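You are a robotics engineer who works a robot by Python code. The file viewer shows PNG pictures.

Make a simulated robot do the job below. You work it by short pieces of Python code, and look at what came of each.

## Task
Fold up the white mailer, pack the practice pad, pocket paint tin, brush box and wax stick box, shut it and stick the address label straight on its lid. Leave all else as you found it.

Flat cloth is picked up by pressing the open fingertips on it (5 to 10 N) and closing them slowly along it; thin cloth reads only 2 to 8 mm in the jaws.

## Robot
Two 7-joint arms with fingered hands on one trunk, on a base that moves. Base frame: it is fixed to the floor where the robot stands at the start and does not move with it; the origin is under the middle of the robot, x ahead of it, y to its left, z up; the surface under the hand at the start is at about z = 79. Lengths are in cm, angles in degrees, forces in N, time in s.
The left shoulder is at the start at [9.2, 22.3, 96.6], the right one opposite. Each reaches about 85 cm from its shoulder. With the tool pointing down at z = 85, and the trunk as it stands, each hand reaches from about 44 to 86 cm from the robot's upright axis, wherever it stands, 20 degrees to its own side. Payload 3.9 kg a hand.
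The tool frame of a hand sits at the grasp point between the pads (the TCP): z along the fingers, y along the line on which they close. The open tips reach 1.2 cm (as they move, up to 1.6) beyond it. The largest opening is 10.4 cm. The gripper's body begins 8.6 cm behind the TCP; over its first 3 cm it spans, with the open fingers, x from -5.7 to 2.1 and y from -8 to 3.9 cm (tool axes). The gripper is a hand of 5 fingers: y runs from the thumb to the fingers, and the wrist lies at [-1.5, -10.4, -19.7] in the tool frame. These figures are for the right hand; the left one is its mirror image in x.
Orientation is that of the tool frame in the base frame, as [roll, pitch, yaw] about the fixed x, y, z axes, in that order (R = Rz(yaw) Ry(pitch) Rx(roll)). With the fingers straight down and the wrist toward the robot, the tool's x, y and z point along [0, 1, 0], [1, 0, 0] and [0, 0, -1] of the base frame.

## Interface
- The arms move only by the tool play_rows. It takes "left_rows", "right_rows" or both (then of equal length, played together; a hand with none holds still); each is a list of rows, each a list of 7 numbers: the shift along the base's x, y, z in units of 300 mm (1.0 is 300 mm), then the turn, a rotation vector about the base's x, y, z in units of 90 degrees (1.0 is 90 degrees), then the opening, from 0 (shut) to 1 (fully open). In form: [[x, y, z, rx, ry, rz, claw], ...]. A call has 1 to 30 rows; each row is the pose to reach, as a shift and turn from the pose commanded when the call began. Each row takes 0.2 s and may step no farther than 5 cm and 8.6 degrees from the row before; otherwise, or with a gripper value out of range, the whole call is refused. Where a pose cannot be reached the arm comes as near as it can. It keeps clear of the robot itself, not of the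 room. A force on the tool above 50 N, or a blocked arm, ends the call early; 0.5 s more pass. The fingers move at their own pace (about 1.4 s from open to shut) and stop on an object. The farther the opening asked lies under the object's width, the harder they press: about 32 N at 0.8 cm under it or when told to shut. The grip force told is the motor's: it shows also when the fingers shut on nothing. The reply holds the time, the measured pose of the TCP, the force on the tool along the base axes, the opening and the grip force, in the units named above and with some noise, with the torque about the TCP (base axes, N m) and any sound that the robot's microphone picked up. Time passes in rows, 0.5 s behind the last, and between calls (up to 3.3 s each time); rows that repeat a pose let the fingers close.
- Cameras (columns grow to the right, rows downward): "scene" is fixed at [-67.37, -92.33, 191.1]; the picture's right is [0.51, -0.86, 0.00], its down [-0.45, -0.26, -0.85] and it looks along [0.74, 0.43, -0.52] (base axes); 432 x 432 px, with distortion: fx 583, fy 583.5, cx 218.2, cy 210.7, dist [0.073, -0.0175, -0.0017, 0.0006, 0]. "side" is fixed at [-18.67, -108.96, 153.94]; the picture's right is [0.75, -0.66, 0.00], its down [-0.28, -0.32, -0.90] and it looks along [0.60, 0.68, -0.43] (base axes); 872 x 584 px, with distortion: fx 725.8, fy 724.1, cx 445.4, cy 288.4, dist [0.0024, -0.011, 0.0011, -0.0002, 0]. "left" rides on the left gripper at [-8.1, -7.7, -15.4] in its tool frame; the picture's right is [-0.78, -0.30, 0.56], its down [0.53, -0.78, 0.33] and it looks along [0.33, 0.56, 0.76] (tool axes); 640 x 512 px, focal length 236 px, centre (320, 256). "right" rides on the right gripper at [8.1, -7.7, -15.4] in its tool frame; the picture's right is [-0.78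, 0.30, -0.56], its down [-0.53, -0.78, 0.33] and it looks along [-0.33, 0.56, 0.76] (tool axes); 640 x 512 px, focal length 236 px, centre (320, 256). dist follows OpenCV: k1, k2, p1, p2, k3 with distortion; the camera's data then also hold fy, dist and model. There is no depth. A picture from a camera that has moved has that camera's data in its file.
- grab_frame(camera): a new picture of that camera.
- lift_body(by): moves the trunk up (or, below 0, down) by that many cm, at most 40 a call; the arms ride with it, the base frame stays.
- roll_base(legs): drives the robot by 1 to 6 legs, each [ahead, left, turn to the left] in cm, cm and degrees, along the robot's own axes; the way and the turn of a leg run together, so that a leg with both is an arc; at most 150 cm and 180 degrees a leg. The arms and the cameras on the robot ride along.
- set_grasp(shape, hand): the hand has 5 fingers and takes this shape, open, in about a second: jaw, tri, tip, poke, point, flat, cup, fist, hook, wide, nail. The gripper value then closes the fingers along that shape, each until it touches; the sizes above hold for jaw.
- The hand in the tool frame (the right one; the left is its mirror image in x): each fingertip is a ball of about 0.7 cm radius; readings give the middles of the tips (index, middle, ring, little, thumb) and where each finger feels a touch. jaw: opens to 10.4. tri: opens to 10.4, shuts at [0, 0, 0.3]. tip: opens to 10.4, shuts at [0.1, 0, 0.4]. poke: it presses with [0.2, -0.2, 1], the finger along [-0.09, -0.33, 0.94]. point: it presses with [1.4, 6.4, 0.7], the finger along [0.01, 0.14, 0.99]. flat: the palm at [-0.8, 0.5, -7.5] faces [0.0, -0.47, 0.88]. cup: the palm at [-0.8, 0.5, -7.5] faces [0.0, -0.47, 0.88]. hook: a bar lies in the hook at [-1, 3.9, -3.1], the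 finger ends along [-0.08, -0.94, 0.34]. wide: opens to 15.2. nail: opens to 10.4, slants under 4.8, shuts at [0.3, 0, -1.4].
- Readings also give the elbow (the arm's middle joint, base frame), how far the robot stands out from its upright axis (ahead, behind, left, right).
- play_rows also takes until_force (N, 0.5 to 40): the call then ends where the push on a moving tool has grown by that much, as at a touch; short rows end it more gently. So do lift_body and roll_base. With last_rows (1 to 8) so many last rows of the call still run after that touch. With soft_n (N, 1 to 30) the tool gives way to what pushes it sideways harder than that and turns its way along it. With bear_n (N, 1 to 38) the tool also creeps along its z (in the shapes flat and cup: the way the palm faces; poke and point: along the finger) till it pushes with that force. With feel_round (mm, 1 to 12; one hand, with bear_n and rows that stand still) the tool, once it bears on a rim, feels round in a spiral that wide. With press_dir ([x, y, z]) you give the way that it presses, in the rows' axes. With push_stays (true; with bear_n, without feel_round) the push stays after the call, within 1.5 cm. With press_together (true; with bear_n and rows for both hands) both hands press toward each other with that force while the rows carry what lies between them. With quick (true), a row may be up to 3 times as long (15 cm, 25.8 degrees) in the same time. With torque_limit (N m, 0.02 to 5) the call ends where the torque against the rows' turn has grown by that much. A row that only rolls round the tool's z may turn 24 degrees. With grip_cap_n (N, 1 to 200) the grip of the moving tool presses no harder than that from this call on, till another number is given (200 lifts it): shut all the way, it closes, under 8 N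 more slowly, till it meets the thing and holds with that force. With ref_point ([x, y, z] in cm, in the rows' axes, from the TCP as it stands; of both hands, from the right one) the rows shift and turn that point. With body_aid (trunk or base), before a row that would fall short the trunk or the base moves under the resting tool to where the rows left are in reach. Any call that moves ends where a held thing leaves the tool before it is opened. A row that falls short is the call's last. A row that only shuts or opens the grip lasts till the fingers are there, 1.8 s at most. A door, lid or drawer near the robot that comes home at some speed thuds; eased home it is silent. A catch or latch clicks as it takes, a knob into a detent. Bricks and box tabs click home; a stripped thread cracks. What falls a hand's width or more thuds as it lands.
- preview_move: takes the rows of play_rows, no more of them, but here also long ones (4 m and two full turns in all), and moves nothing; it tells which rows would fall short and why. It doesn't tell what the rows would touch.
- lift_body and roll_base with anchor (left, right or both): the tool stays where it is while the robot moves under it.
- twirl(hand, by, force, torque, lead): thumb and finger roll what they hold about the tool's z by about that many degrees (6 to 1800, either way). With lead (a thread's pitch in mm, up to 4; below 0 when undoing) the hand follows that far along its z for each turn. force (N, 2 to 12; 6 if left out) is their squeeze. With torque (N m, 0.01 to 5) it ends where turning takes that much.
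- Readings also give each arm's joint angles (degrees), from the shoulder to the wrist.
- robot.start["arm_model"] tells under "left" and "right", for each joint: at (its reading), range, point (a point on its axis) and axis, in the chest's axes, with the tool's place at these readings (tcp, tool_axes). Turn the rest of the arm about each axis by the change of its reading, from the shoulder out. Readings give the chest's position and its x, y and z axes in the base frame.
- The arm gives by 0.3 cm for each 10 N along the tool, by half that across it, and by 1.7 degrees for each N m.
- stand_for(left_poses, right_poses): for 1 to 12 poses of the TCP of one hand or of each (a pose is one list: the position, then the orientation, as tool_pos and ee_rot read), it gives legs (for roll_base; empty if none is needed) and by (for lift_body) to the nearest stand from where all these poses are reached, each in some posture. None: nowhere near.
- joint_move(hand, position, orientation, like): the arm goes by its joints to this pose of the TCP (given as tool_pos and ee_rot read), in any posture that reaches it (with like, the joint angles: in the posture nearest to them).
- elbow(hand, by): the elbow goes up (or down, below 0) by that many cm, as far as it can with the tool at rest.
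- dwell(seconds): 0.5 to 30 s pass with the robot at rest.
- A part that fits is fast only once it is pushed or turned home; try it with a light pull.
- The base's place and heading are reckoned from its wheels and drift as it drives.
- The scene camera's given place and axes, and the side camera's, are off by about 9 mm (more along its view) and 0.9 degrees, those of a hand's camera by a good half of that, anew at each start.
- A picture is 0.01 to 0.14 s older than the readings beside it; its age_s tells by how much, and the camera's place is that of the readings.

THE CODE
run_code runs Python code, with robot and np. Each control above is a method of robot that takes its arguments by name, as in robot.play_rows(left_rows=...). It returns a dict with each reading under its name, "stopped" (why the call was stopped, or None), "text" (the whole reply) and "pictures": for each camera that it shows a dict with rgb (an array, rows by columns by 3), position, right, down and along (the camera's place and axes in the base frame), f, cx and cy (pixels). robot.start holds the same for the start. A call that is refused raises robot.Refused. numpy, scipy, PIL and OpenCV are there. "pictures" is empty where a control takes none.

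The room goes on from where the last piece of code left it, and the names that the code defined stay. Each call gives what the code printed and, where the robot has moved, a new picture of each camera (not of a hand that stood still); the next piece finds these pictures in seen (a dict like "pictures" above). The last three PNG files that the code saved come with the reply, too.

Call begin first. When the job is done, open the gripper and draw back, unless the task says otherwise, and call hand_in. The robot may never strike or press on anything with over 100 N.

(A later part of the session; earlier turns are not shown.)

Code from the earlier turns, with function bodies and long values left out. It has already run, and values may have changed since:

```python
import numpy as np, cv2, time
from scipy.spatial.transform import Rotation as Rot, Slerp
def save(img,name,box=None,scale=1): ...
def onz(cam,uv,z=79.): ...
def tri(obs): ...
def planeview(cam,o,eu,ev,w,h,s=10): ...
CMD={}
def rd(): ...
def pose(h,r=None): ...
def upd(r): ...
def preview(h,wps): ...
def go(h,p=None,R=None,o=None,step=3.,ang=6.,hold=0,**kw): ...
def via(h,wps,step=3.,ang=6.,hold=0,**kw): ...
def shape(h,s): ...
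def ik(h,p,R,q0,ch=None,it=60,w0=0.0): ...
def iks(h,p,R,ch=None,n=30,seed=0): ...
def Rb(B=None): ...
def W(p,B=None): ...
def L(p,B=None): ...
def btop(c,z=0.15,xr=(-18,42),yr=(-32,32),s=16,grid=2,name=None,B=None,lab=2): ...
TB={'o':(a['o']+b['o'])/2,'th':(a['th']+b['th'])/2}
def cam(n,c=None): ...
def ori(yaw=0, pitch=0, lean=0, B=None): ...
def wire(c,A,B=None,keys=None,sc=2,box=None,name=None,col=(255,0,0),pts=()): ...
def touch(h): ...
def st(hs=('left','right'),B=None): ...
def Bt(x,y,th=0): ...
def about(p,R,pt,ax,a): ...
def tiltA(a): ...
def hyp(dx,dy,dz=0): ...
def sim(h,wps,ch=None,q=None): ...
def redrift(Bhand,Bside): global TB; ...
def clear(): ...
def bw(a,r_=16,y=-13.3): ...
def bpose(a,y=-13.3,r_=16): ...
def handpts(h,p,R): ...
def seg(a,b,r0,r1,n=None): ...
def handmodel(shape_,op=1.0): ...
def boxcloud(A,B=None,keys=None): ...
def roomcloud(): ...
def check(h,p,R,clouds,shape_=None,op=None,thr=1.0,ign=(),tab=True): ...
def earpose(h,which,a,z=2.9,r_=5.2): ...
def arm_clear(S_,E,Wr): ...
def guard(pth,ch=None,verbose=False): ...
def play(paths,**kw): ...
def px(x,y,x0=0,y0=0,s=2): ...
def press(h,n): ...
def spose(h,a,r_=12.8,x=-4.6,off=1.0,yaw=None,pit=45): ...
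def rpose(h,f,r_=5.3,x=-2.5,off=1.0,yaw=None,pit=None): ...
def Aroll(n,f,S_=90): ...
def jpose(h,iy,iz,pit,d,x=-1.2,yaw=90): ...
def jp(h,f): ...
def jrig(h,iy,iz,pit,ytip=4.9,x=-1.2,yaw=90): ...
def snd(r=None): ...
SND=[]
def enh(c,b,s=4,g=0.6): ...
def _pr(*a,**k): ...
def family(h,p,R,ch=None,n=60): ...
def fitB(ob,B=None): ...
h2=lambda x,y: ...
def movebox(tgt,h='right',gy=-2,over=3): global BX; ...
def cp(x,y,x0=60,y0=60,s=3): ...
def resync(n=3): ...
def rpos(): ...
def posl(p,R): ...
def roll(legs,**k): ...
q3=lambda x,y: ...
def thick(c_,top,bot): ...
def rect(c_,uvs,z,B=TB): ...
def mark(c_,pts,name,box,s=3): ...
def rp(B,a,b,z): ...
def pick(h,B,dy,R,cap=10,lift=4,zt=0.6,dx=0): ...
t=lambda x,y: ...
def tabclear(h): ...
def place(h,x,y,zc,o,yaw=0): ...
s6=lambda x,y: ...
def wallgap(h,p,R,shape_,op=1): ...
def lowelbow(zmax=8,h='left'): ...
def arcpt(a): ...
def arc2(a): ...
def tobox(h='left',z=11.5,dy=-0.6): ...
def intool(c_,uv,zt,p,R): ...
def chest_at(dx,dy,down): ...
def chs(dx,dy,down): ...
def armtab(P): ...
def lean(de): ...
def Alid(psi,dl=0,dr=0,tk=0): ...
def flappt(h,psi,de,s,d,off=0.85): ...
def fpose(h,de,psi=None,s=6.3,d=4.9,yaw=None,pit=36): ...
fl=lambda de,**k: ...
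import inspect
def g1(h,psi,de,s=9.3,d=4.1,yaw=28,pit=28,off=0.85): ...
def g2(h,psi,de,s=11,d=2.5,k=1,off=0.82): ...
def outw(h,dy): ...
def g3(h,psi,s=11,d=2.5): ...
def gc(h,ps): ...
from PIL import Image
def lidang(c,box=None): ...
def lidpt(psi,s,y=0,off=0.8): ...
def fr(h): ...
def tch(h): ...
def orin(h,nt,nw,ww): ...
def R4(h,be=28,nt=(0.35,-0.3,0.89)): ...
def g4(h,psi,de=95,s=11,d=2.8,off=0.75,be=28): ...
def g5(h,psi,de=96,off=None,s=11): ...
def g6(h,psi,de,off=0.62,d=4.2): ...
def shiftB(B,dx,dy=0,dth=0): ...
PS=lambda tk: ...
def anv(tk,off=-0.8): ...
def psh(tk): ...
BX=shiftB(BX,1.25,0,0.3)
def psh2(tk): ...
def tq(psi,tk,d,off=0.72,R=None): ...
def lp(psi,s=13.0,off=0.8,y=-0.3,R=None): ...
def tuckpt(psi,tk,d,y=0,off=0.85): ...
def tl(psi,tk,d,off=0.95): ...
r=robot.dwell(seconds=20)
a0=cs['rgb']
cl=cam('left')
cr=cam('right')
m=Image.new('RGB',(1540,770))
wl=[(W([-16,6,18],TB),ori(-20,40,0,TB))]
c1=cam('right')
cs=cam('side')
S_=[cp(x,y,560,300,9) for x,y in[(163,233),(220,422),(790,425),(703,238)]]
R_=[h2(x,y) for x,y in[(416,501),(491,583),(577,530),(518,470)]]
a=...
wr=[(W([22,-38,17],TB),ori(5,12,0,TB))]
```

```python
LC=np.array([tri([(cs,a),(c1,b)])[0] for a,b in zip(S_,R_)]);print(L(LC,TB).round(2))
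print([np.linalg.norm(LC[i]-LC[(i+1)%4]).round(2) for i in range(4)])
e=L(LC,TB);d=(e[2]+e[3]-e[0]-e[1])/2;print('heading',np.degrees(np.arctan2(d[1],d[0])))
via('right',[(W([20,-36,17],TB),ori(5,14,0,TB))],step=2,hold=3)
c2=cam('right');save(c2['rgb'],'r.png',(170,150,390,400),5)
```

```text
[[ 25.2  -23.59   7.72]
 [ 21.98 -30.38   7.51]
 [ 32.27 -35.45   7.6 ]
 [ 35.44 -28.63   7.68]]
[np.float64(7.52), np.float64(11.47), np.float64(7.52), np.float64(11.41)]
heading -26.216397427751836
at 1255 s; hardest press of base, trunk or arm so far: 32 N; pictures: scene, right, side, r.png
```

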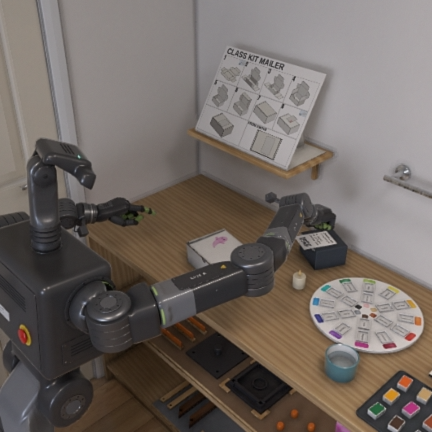

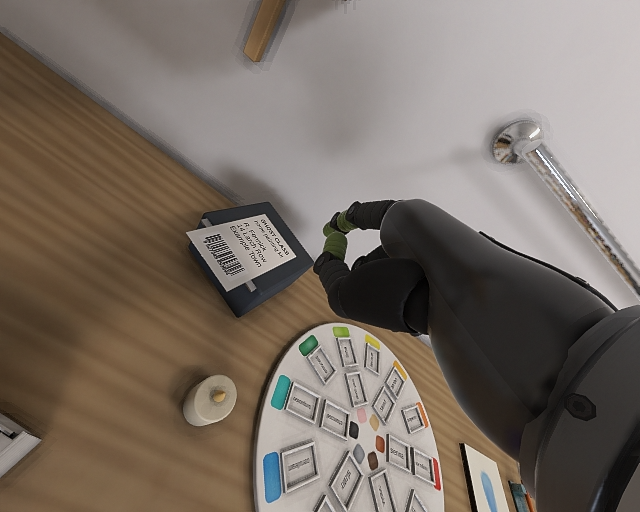

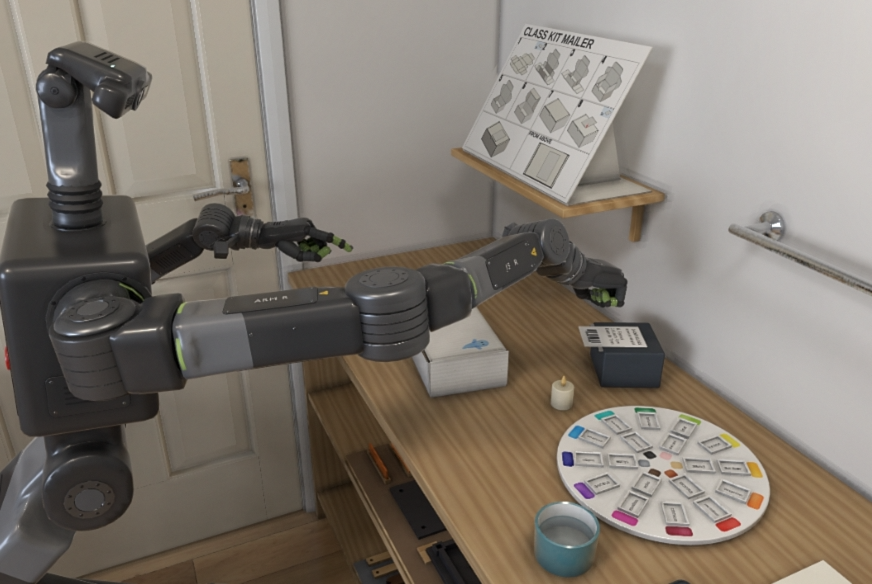

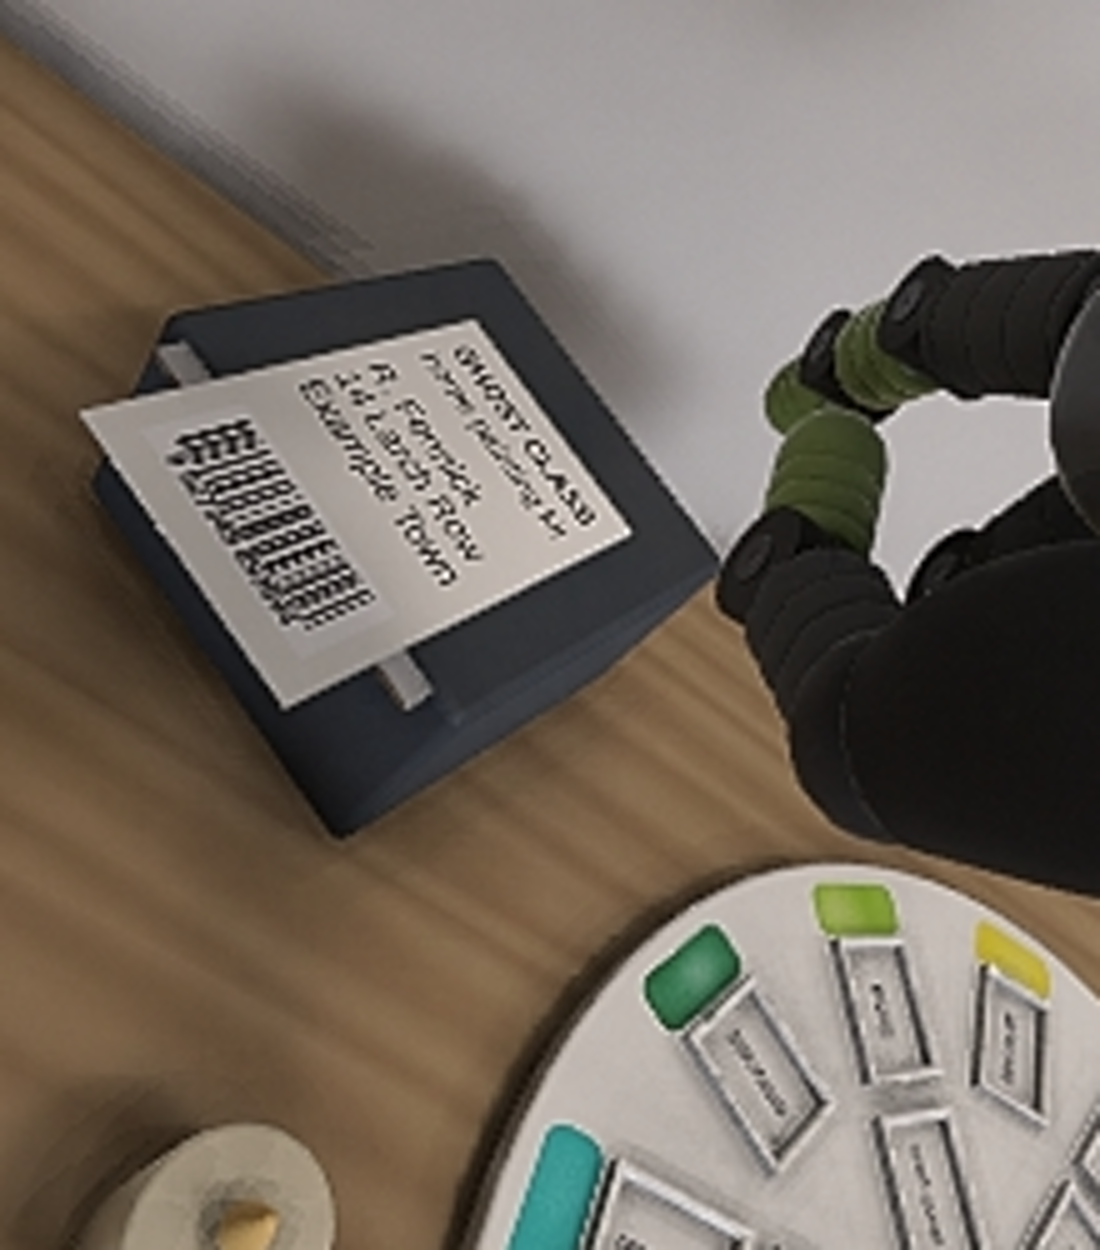

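```python
C2=[cp(x,y,170,150,5) for x,y in[(78,412),(284,710),(632,532),(474,320)]]
for nm,cams in[('s+2',[(cs,S_),(c2,C2)]),('1+2',[(c1,R_),(c2,C2)]),('all',[(cs,S_),(c1,R_),(c2,C2)])]:
    o=[tri([(c,u[i]) for c,u in cams]) for i in range(4)]
    e=L(np.array([x[0] for x in o]),TB);d=(e[2]+e[3]-e[0]-e[1])/2
    print(nm,e.round(2).tolist(),[max(x[1]) for x in o],np.degrees(np.arctan2(d[1],d[0])).round(2),[np.linalg.norm(e[i]-e[(i+1)%4]).round(2) for i in range(4)])
LC=W(e,TB);ZL=e[:,2].mean()
LB={'o':np.r_[((LC[0]+LC[1])/2)[:2],79.0],'th':TB['th']+np.degrees(np.arctan2(d[1],d[0]))}
print(L(LC,LB).round(2),ZL)
for nm,(x,y),z in[('bar front R',(408,708),ZL),('bar back R',(433,688),ZL),('bar front L',(158,347),ZL),('body top front R',(455,722),ZL-0.1),('body top front L',(170,316),ZL-.1),('back R',(722,562),ZL-.1),('foot R',(340,838),0),('foot L',(92,488),0)]:
    print(nm,L(onz(c2,cp(x,y,170,150,5),79+z),LB).round(2))
print('candle',L(W([15,-34.5,0],TB),LB), L(onz(c2,(215,395),79+5),LB))
```

```text
s+2 [[25.06, -23.81, 7.92], [21.91, -30.51, 7.63], [32.25, -35.46, 7.63], [35.39, -28.7, 7.81]] [0.03, 0.0, 0.07, 0.11] -25.45 [np.float64(7.41), np.float64(11.46), np.float64(7.46), np.float64(11.43)]
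1+2 [[25.61, -23.58, 7.2], [22.24, -30.49, 7.15], [32.32, -35.49, 7.47], [36.11, -28.69, 7.07]] [0.04, 0.05, 0.0, 0.03] -26.15 [np.float64(7.69), np.float64(11.26), np.float64(7.79), np.float64(11.68)]
all [[25.16, -23.67, 7.75], [21.95, -30.44, 7.54], [32.25, -35.46, 7.59], [35.41, -28.66, 7.69]] [0.12, 0.09, 0.09, 0.19] -25.97 [np.float64(7.49), np.float64(11.45), np.float64(7.5), np.float64(11.4)]
[[-0.04  3.75  7.75]
 [ 0.04 -3.75  7.54]
 [11.49 -3.75  7.59]
 [11.36  3.75  7.69]] 7.643318622830726
bar front R [ 2.37 -5.02  7.64]
bar back R [ 3.18 -4.9   7.64]
bar front L [2.5  4.86 7.64]
body top front R [ 3.2  -5.78  7.54]
body top front L [3.3  5.66 7.54]
back R [13.83 -5.76  7.54]
foot R [ 3.67 -5.8   0.  ]
foot L [3.55 5.81 0.  ]
candle [ -4.43 -10.44   0.  ] [ -4.82 -11.01   5.  ]
at 1255 s; hardest press of base, trunk or arm so far: 32 N; pictures: none, as the robot has not moved
```

```python
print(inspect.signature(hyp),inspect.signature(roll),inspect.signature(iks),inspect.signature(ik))
def up(B,tilt=0,yaw=0):
    # palm up, fingers along +X of B, far end down by tilt
    M=np.array([[0,-1,0],[0,0,-1],[1,0,0]]).T
    return Rb(B)*Rot.from_euler('z',yaw,degrees=True)*Rot.from_euler('y',tilt,degrees=True)*Rot.from_matrix(M)
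print(up(LB).apply(np.eye(3)).round(2),rpos())
ch=hyp(8,0)
R0=ori(0,40,0,TB)
wt=np.array([1.5,10.4,19.7])
P0=np.array([-8,-28,33.])   # wrist, table frame
def atw(R,P=P0): return (W(P,TB)+R.apply(wt),R)
ax=R0.apply(wt);ax/=np.linalg.norm(ax)
for sgn in(-1,1):
    print('sign',sgn)
    w=[atw(R0)]+[atw(Rot.from_rotvec(ax*sgn*a,degrees=True)*R0) for a in(45,90,135,180)]
    w+=[(W([-5,0,14],LB),up(LB)),(W([0.9,0,7.65],LB),up(LB)),(W([-4.6,-1.9,14],BX),up(BX,10)),(W([-4.6,-1.9,10],BX),up(BX,18))]
    sim('right',w,ch)
```

```text
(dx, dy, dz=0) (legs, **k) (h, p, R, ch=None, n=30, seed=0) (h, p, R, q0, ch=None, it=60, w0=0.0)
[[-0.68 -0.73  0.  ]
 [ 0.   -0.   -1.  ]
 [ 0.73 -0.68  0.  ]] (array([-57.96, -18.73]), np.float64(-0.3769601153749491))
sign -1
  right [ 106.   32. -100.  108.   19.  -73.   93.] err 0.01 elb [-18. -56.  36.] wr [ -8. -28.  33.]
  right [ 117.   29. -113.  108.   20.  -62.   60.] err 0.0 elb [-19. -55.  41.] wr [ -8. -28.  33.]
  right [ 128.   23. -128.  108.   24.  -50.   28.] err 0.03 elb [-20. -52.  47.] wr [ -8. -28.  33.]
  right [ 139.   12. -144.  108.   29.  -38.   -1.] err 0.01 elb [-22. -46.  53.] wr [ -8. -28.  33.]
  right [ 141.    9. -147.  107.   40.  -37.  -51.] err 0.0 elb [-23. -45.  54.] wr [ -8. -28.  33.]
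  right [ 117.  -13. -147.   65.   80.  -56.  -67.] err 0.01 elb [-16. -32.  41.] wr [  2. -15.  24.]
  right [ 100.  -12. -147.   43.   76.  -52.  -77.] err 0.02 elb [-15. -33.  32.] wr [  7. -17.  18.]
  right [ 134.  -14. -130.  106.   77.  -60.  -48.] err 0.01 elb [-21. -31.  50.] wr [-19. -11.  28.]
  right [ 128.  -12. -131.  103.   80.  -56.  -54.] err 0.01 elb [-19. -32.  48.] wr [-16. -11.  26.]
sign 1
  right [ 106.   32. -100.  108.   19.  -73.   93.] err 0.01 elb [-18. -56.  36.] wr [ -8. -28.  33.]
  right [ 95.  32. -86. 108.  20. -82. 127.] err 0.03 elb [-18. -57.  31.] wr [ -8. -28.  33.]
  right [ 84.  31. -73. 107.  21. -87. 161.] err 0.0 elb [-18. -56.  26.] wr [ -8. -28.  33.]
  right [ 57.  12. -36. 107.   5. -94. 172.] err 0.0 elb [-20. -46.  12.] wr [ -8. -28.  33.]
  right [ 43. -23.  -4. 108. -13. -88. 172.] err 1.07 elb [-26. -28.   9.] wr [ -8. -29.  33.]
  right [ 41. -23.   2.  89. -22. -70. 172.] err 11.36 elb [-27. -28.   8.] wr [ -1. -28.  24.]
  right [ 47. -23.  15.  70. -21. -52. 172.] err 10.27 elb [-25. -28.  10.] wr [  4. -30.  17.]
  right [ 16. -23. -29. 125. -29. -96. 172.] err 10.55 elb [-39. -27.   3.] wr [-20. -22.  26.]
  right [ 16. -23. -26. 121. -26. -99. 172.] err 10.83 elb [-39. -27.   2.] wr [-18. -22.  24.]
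at 1255 s; hardest press of base, trunk or arm so far: 32 N; pictures: none, as the robot has not moved
```

```python
import inspect
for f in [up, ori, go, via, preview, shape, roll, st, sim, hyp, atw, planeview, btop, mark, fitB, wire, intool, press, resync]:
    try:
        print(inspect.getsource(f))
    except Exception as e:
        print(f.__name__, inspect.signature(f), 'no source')
st(['left','right'],TB)
print(LB, BX, TB, ZL, LC)
```

```text
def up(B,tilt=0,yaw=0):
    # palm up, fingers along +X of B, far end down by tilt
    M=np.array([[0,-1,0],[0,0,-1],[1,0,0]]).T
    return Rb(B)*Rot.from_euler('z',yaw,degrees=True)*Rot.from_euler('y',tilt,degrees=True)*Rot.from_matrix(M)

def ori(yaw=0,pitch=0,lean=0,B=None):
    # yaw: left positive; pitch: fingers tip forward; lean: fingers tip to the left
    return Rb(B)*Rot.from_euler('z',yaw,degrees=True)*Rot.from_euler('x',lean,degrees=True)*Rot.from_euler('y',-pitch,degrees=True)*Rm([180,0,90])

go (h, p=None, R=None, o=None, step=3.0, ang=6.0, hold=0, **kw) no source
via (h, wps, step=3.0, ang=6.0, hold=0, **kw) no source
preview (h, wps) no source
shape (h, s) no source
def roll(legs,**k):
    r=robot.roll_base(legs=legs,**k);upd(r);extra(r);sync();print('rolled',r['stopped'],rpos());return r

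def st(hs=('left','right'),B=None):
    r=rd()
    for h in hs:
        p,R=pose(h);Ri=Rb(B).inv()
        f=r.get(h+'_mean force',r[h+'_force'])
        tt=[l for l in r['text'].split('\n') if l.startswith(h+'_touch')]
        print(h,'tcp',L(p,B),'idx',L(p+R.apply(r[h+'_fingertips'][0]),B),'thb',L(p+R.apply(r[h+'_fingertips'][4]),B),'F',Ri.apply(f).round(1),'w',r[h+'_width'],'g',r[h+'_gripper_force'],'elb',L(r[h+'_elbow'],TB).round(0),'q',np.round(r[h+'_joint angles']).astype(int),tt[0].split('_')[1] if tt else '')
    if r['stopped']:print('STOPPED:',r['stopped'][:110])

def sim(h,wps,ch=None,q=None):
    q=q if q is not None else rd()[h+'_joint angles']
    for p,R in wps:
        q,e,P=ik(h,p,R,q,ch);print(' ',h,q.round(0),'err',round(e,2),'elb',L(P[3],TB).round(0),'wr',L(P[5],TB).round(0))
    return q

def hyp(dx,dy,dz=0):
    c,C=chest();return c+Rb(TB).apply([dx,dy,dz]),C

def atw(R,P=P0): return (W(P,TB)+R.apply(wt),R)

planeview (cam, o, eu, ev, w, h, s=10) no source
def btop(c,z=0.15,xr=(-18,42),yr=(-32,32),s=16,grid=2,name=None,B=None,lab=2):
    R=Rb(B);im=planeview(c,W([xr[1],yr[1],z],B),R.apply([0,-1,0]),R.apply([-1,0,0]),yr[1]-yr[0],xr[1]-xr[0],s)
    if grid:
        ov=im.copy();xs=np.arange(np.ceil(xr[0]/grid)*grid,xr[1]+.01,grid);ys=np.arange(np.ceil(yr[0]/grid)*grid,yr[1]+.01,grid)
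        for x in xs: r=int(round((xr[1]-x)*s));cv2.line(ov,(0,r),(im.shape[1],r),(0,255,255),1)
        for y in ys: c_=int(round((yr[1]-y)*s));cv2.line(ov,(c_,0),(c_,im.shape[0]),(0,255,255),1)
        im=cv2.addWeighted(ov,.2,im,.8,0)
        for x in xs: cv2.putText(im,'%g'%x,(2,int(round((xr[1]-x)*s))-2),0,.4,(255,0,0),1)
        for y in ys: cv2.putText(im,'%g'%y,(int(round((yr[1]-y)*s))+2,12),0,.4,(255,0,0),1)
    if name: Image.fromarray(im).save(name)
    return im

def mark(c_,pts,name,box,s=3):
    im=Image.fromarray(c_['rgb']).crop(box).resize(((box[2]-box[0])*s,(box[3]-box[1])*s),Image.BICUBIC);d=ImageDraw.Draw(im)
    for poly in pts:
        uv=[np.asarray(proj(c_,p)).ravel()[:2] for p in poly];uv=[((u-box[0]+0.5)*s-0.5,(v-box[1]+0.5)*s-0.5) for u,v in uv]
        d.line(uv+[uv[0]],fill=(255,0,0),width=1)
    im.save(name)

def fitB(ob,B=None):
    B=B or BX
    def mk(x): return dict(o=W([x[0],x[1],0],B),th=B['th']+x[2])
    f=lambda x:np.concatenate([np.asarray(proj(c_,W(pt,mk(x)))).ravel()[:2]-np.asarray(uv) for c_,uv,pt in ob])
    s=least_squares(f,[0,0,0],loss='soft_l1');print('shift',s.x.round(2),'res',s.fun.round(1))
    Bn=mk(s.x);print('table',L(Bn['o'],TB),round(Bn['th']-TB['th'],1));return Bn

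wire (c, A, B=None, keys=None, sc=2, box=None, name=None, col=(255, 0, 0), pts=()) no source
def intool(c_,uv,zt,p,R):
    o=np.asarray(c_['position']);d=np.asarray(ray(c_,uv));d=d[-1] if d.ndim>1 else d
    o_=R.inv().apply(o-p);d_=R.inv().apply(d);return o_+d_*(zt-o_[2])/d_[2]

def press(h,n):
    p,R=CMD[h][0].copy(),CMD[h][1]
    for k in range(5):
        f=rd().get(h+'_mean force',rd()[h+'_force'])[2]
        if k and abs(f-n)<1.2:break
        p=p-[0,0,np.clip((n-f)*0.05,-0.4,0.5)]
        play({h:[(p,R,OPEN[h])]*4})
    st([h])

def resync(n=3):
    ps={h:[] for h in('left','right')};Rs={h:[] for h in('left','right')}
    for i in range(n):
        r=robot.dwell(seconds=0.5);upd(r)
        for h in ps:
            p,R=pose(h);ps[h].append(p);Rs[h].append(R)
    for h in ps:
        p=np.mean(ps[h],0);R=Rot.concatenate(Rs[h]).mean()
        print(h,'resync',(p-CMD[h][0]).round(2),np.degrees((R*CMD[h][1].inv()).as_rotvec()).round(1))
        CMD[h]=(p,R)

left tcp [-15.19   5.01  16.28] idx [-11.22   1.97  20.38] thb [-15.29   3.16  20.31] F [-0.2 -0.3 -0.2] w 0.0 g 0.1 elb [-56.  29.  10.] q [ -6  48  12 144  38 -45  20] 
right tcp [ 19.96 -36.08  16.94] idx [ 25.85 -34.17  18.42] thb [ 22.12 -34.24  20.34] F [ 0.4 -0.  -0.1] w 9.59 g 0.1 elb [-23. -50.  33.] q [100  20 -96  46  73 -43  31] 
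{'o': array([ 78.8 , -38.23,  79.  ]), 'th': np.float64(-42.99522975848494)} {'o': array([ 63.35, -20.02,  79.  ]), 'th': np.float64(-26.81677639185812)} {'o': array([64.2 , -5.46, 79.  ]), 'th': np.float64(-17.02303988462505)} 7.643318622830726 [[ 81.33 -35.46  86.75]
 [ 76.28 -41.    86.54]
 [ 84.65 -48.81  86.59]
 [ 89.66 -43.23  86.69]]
at 1255 s; hardest press of base, trunk or arm so far: 32 N; pictures: none, as the robot has not moved
```

```python
cs=cam('side');cc=cam('scene');cr=cam('right');cl=cam('left')
Image.fromarray(cs['rgb']).resize((1744,1168),Image.BICUBIC).save('a.png')
Image.fromarray(cr['rgb']).resize((1280,1024),Image.BICUBIC).save('b.png')
Image.fromarray(cl['rgb']).resize((1280,1024),Image.BICUBIC).save('c.png')
print(rpos())
```

```text
(array([-57.96, -18.73]), np.float64(-0.3769601153749491))
at 1255 s; hardest press of base, trunk or arm so far: 32 N; pictures: a.png, b.png, c.png
```

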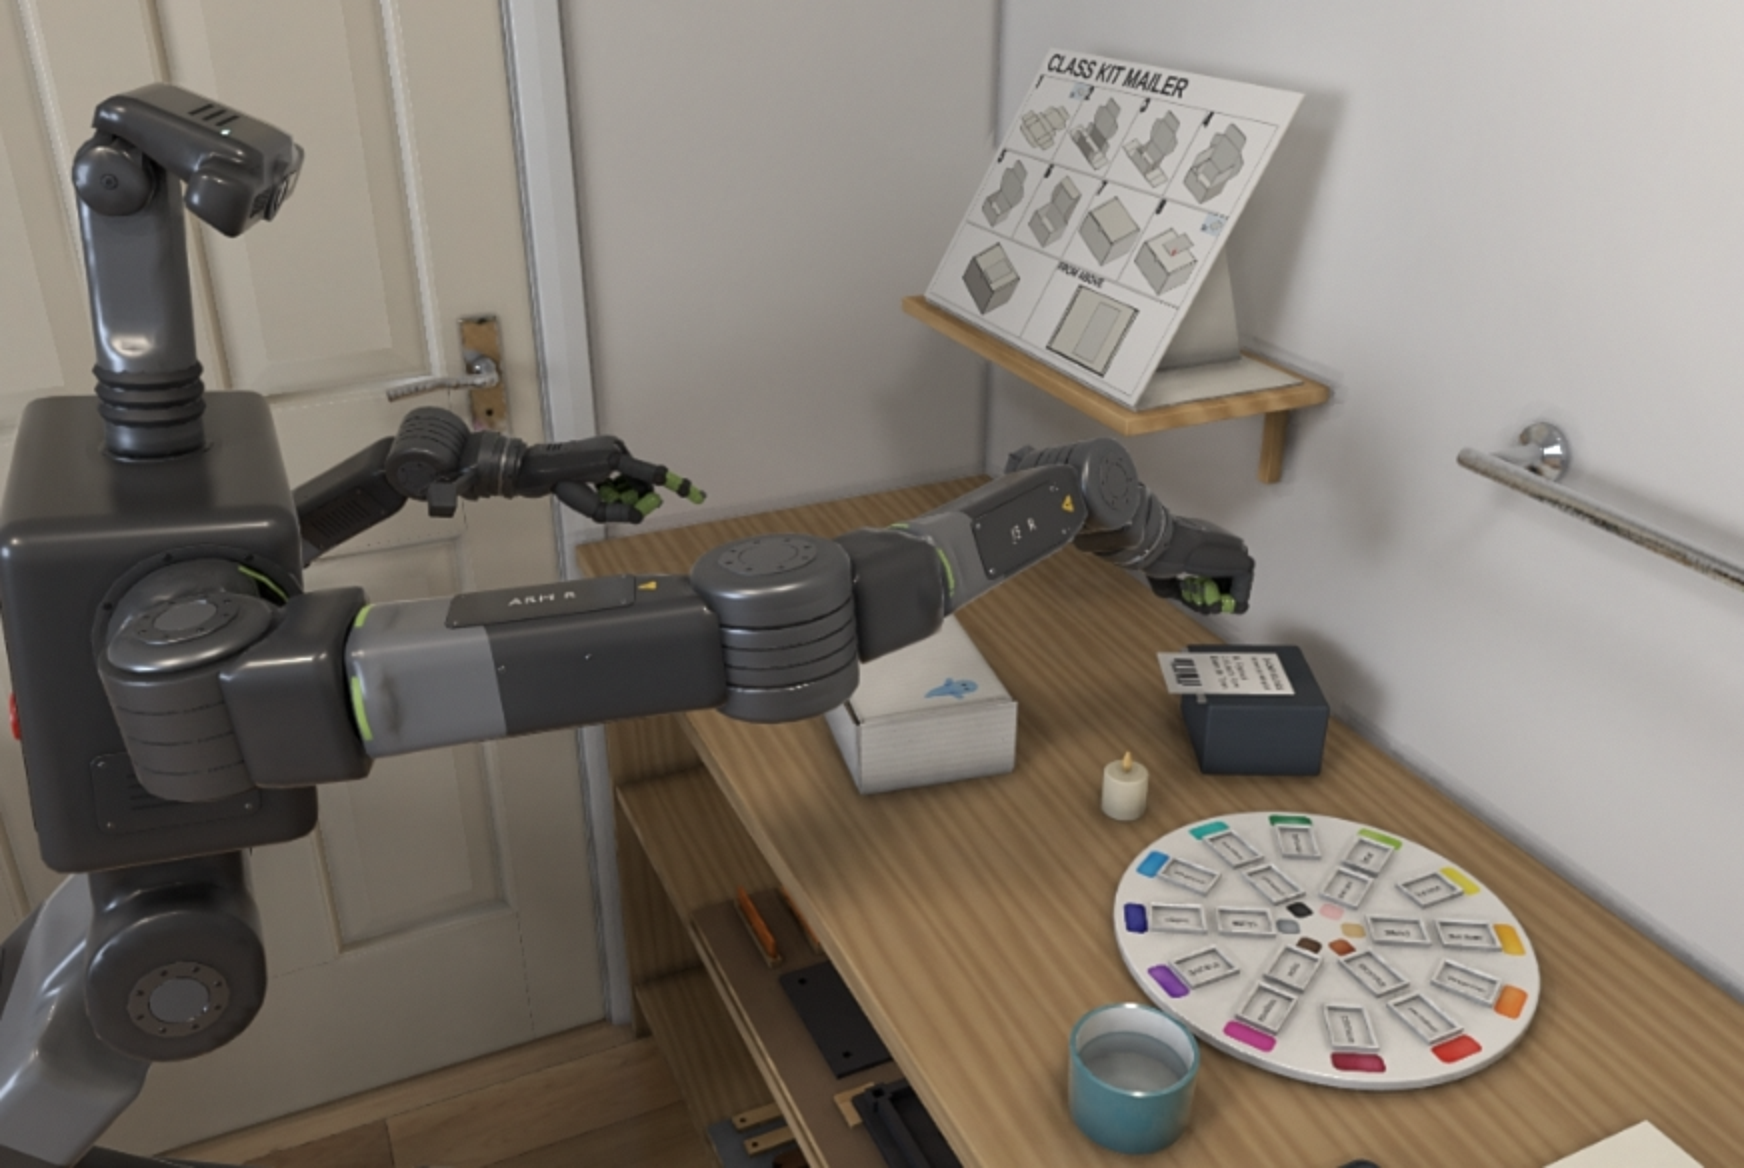

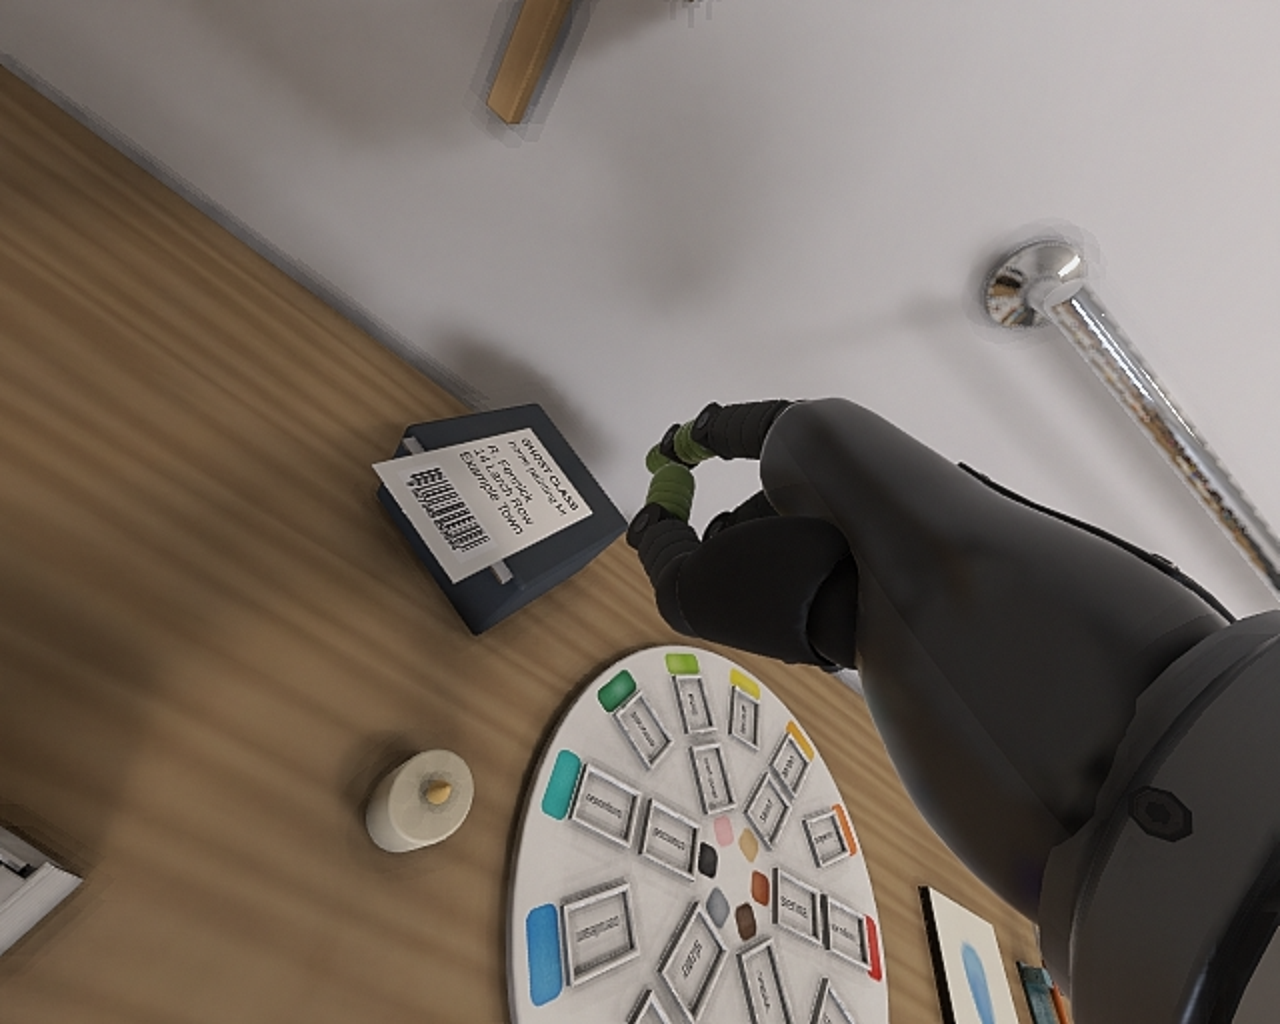

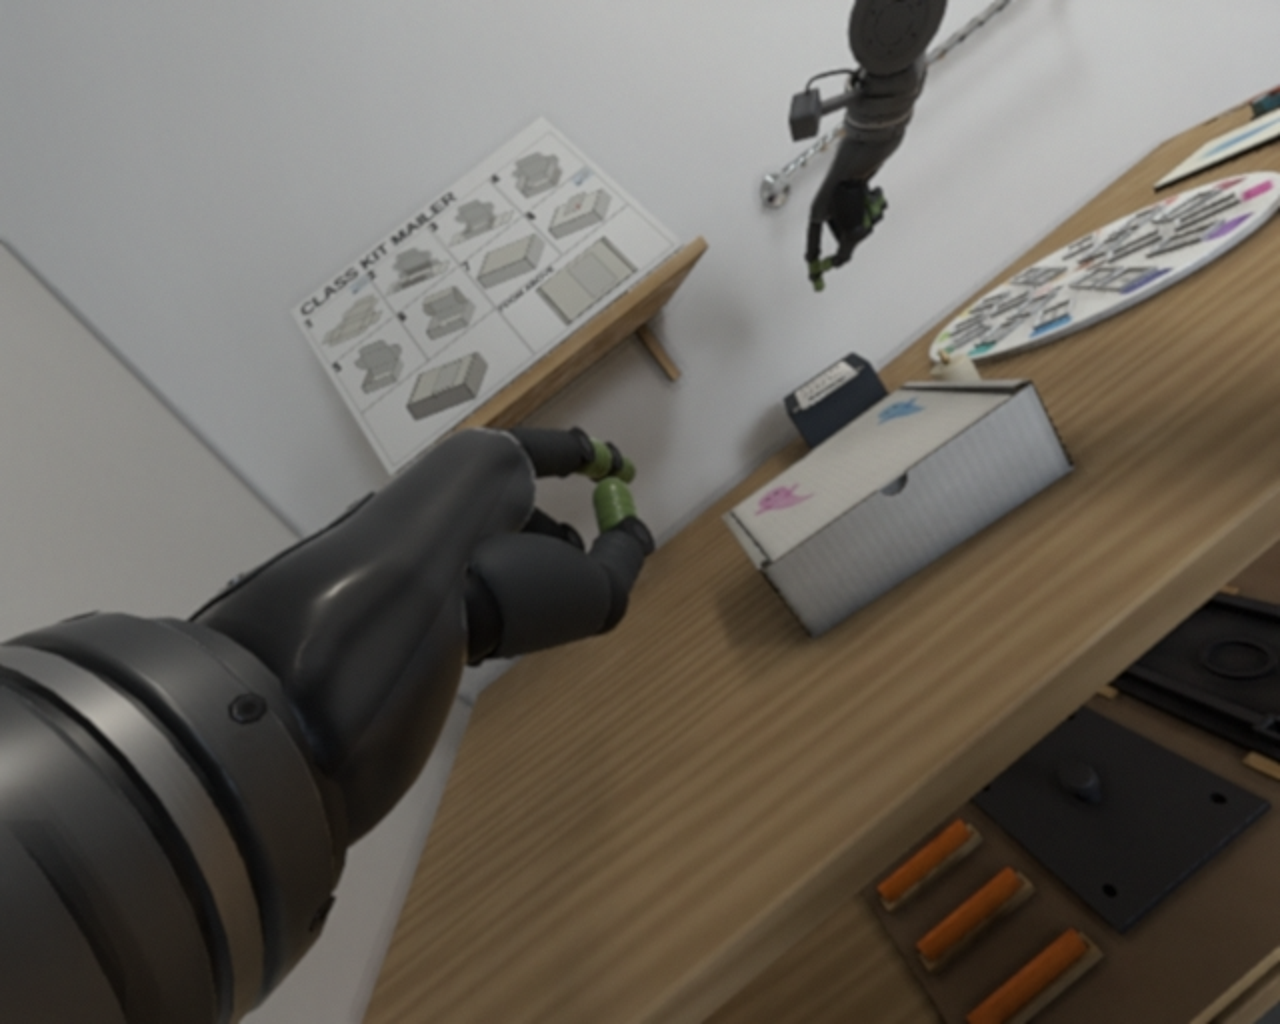

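```python
go('right',W([16,-36,22],TB),ori(5,20,0,TB))
go('right',W([0,-34,26],TB),ori(0,40,0,TB))
st(['right'],TB)
shape('right','jaw')
shape('right','tri')
r=rd();print(r['right_fingertips'],r['right_width'])
st(B=TB)
```

```text
right tcp [ -0.06 -34.02  26.21] idx [  4.69 -32.63  30.21] thb [  0.5  -32.38  30.28] F [-0.9  0.1  0.6] w 9.59 g 0.1 elb [-32. -64.  36.] q [108  48 -99 122  19 -72  90] 
[[0.76, 5.79, 0.39], [-0.88, 5.87, 0.4], [-2.49, -0.66, -5.2], [-3.67, -0.91, -5.71], [-0.01, -6.03, 0.31]] 10.16
left tcp [-15.16   4.93  16.35] idx [-11.19   1.9   20.47] thb [-15.26   3.1   20.39] F [ 0.6  0.6 -0.4] w 0.0 g 0.1 elb [-57.  29.  10.] q [ -6  48  12 144  38 -45  20] 
right tcp [ -0.06 -34.07  26.24] idx [  4.62 -33.31  29.67] thb [ -4.47 -34.09  22.12] F [ 0.3 -0.5  0.8] w 10.16 g 0.2 elb [-32. -64.  36.] q [108  48 -99 122  19 -72  90]
at 1259 s; hardest press of base, trunk or arm so far: 32 N; pictures: scene, right, side
```

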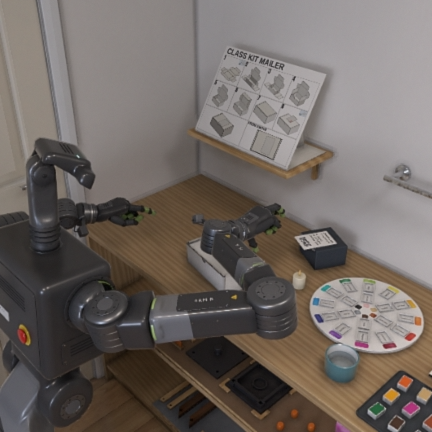

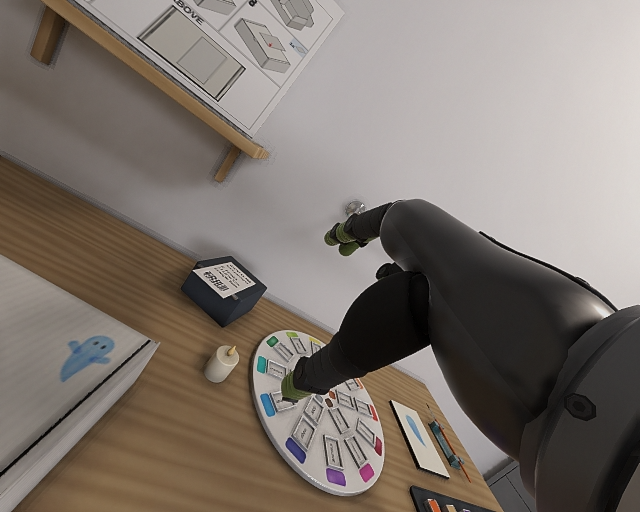

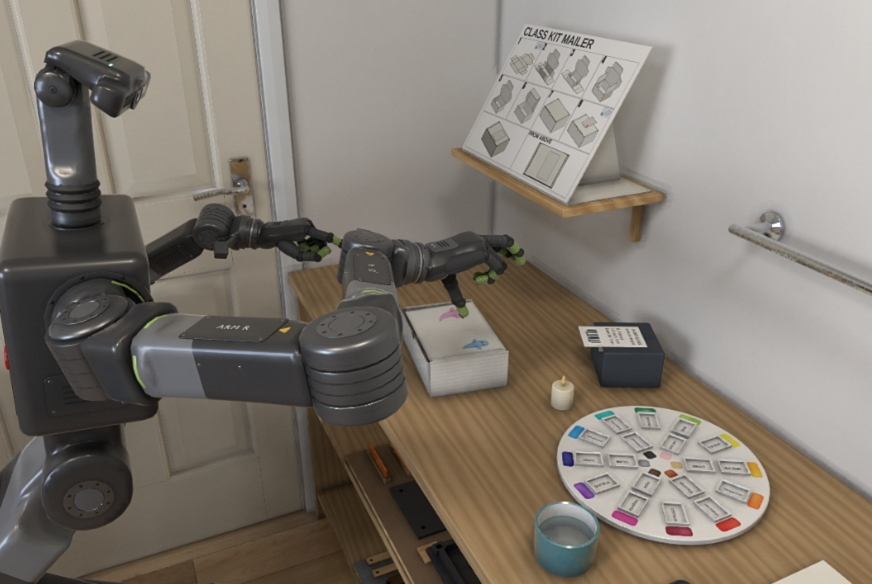

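```python
go('right',o=0.2,hold=5)
r=rd();print(r['right_fingertips'],r['right_width'])
roll([[8,0,0]],until_force=8)
st(B=TB)
print(rpos())
```

```text
[[0.97, 1.66, 0.35], [-0.9, 1.68, 0.35], [-2.47, -0.64, -5.49], [-3.54, -0.84, -6.27], [0.02, -1.92, 0.33]] 2.15
rolled None (array([-50.41, -18.63]), np.float64(-0.3769601153749491))
left tcp [-7.25  4.76 16.47] idx [-3.29  1.72 20.58] thb [-7.36  2.92 20.5 ] F [-0.9  0.1 -0.5] w 0.0 g 0.1 elb [-48.  28.  10.] q [ -6  48  12 144  38 -45  20] 
right tcp [  7.84 -34.17  26.16] idx [  9.33 -33.2   26.96] thb [  6.58 -34.15  24.67] F [ 0.  -0.4 -0.7] w 2.15 g 0.1 elb [-24. -64.  36.] q [108  48 -99 122  19 -72  90] 
(array([-50.41, -18.63]), np.float64(-0.3769601153749491))
at 1264 s; hardest press of base, trunk or arm so far: 32 N; pictures: scene, right, left, side
```

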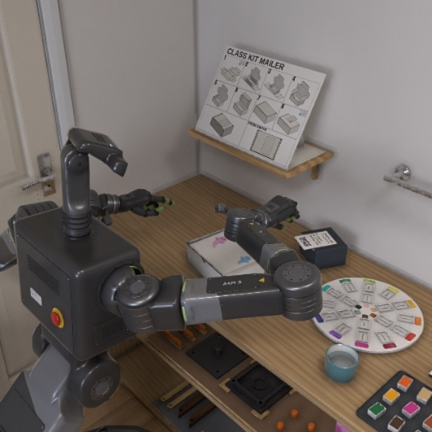

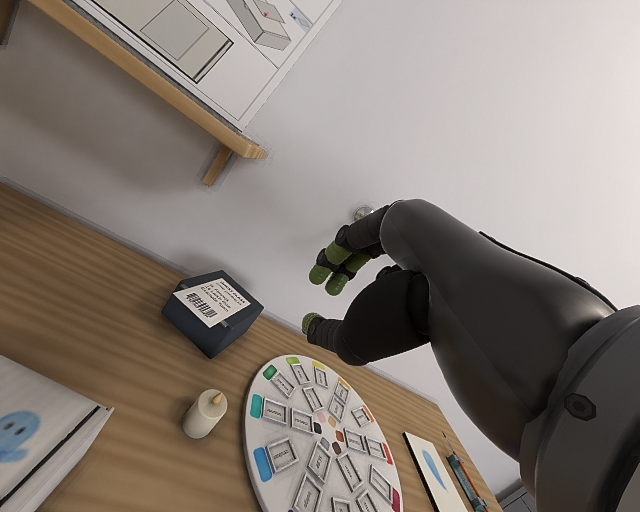

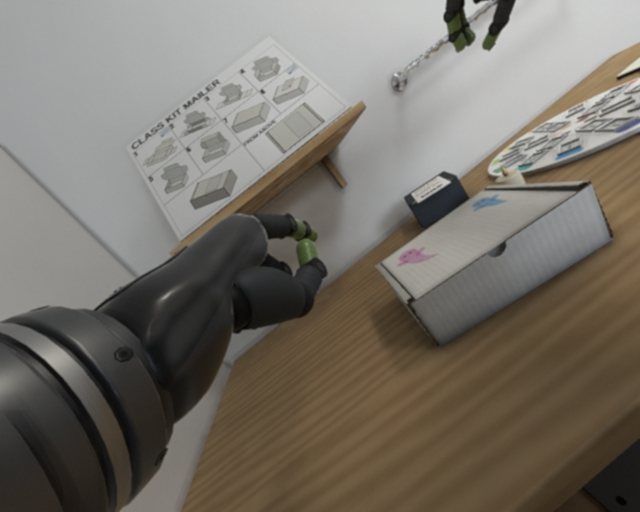

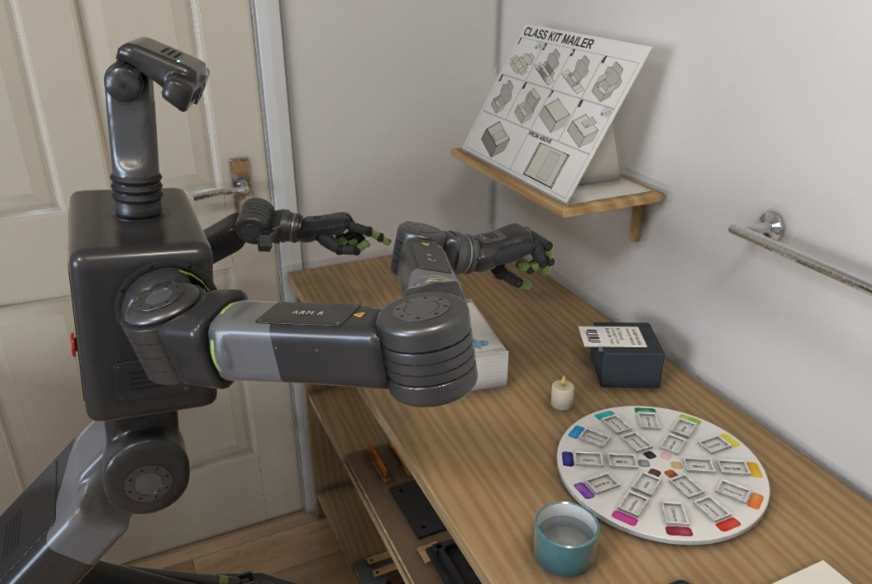

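```python
print(P0,wt,ax)
R0=ori(0,40,0,TB)
print(L(CMD['right'][0]-CMD['right'][1].apply(wt),TB))
def rollR(a): return Rot.from_rotvec(np.radians(a)*R0.apply(ax))*R0 if abs(np.linalg.norm(ax)-1)<1e-6 and abs(ax[2])>0.8 else Rot.from_rotvec(np.radians(a)*ax)*R0
wps=[atw(rollR(a)) for a in range(0,-181,-20)]
for p,R in wps: print(L(p,TB).round(1), 'cam',L(p+R.apply([8.1,-7.7,-15.4]),TB).round(1), 'y',Rb(TB).inv().apply(R.apply([0,1,0])).round(2),'z',Rb(TB).inv().apply(R.apply([0,0,1])).round(2))
q=sim('right',wps)
w2=[(W([-10,0,18],LB),up(LB,10)),(W([-6,0,10],LB),up(LB,5)),(W([-3,0,7.65],LB),up(LB)),(W([0.9,0,7.65],LB),up(LB))]
sim('right',w2,q=q)
preview('right',wps+w2)
```

```text
[ -8. -28.  33.] [ 1.5 10.4 19.7] [ 0.9  -0.21 -0.38]
[-12.8  -35.78  34.52]
[ 12.6 -26.5  24.6] cam [ -3.2 -18.4  31.4] y [ 0.77 -0.    0.64] z [ 0.64 -0.   -0.77]
[ 12.6 -26.5  24.6] cam [ -4.3 -18.8  28.5] y [0.73 0.3  0.61] z [ 0.67 -0.16 -0.73]
[ 12.6 -26.5  24.6] cam [ -5.3 -20.3  25.8] y [0.66 0.57 0.48] z [ 0.72 -0.29 -0.64]
[ 12.6 -26.5  24.6] cam [ -6.  -22.7  23.7] y [0.56 0.78 0.28] z [ 0.77 -0.37 -0.51]
[ 12.6 -26.5  24.6] cam [ -6.3 -25.6  22.5] y [0.45 0.89 0.02] z [ 0.84 -0.41 -0.37]
[ 12.6 -26.5  24.6] cam [ -6.1 -28.8  22.3] y [ 0.33  0.91 -0.27] z [ 0.9  -0.39 -0.21]
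[ 12.6 -26.5  24.6] cam [ -5.6 -31.9  23.2] y [ 0.23  0.81 -0.54] z [ 0.95 -0.31 -0.08]
[ 12.6 -26.5  24.6] cam [ -4.7 -34.4  24.9] y [ 0.15  0.62 -0.77] z [ 0.98 -0.19  0.03]
[ 12.6 -26.5  24.6] cam [ -3.5 -36.1  27.4] y [ 0.1   0.36 -0.93] z [ 0.99 -0.04  0.09]
[ 12.6 -26.5  24.6] cam [ -2.3 -36.8  30.3] y [ 0.09  0.06 -0.99] z [0.99 0.12 0.1 ]
  right [105.  32. -99. 107.  18. -73.  93.] err 0.0 elb [-18. -56.  36.] wr [ -8. -28.  33.]
  right [ 110.   31. -105.  107.   19.  -68.   78.] err 0.0 elb [-19. -56.  38.] wr [ -8. -28.  33.]
  right [ 114.   29. -111.  107.   19.  -63.   63.] err 0.01 elb [-19. -55.  41.] wr [ -8. -28.  33.]
  right [ 119.   28. -117.  107.   21.  -58.   48.] err 0.01 elb [-19. -54.  43.] wr [ -8. -28.  33.]
  right [ 124.   25. -124.  107.   23.  -53.   34.] err 0.01 elb [-20. -53.  45.] wr [ -8. -28.  33.]
  right [ 130.   21. -131.  107.   25.  -47.   20.] err 0.01 elb [-21. -51.  48.] wr [ -8. -28.  33.]
  right [ 135.   16. -138.  107.   27.  -42.    7.] err 0.01 elb [-21. -49.  51.] wr [ -8. -28.  33.]
  right [ 140.   10. -146.  107.   29.  -37.   -5.] err 0.01 elb [-23. -46.  53.] wr [ -8. -28.  33.]
  right [ 140.    9. -147.  107.   34.  -36.  -27.] err 0.0 elb [-23. -45.  53.] wr [ -8. -28.  33.]
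  right [ 140.    9. -147.  107.   40.  -37.  -52.] err 0.01 elb [-23. -45.  53.] wr [ -8. -28.  33.]
  right [ 128.  -14. -145.   71.  100.  -54.  -76.] err 0.0 elb [-19. -32.  47.] wr [ -1. -14.  32.]
  right [ 112.  -13. -147.   62.   83.  -54.  -69.] err 0.01 elb [-16. -32.  39.] wr [  2. -15.  22.]
  right [ 104.  -13. -147.   54.   74.  -55.  -68.] err 0.0 elb [-15. -32.  35.] wr [  4. -16.  18.]
  right [  99.  -13. -146.   41.   77.  -52.  -78.] err 0.01 elb [-15. -33.  32.] wr [  7. -17.  18.]
right hand would fall short: row 10 (row 10: the arm would meet the robot's body; short by 0.0 cm and 11.0 degrees; another posture of the arm reaches the last pose; with body_aid the robot looks for a place from which the rows are in reach)
right fingertips at the last pose, as now bent (base frame): [[79.2, -39.8, 84.9], [80.4, -38.5, 84.9], [77.2, -33.3, 87.4], [77.4, -32.0, 87.5], [79.7, -39.1, 88.5]]
at 1264 s; hardest press of base, trunk or arm so far: 32 N; pictures: scene, side
```

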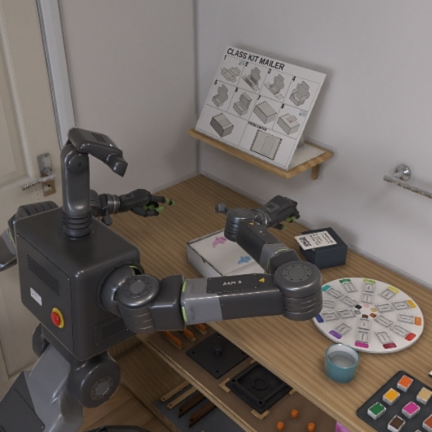

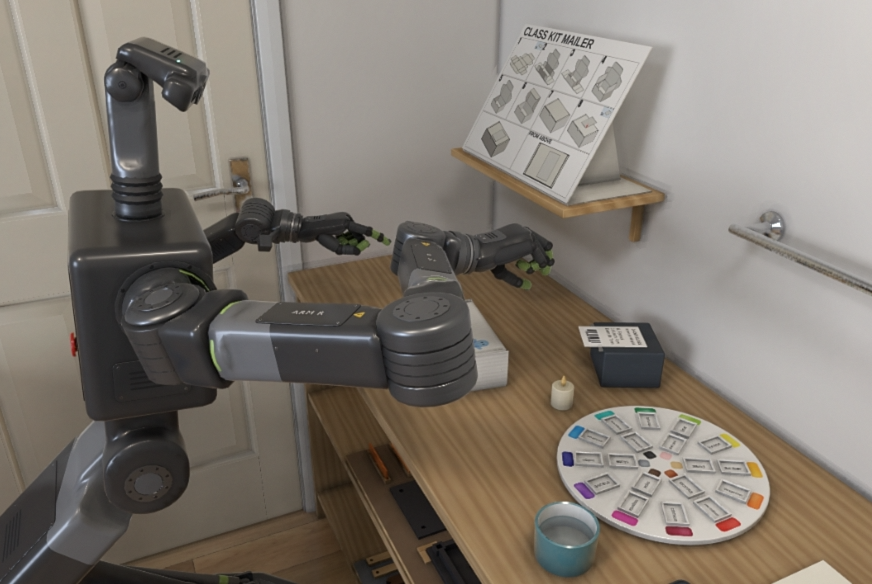

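```python
via('right',[atw(rollR(a)) for a in range(0,-101,-20)],step=3,ang=7)
st(['right'],TB)
```

```text
right tcp [ 12.61 -26.58  24.45] idx [ 13.38 -25.29  23.04] thb [ 12.28 -28.45  24.87] F [-0.4  0.3 -0.2] w 2.15 g 0.0 elb [-20. -53.  46.] q [ 127   24 -126  108   26  -50   16]
at 1269 s; hardest press of base, trunk or arm so far: 32 N; pictures: scene, right, side
```

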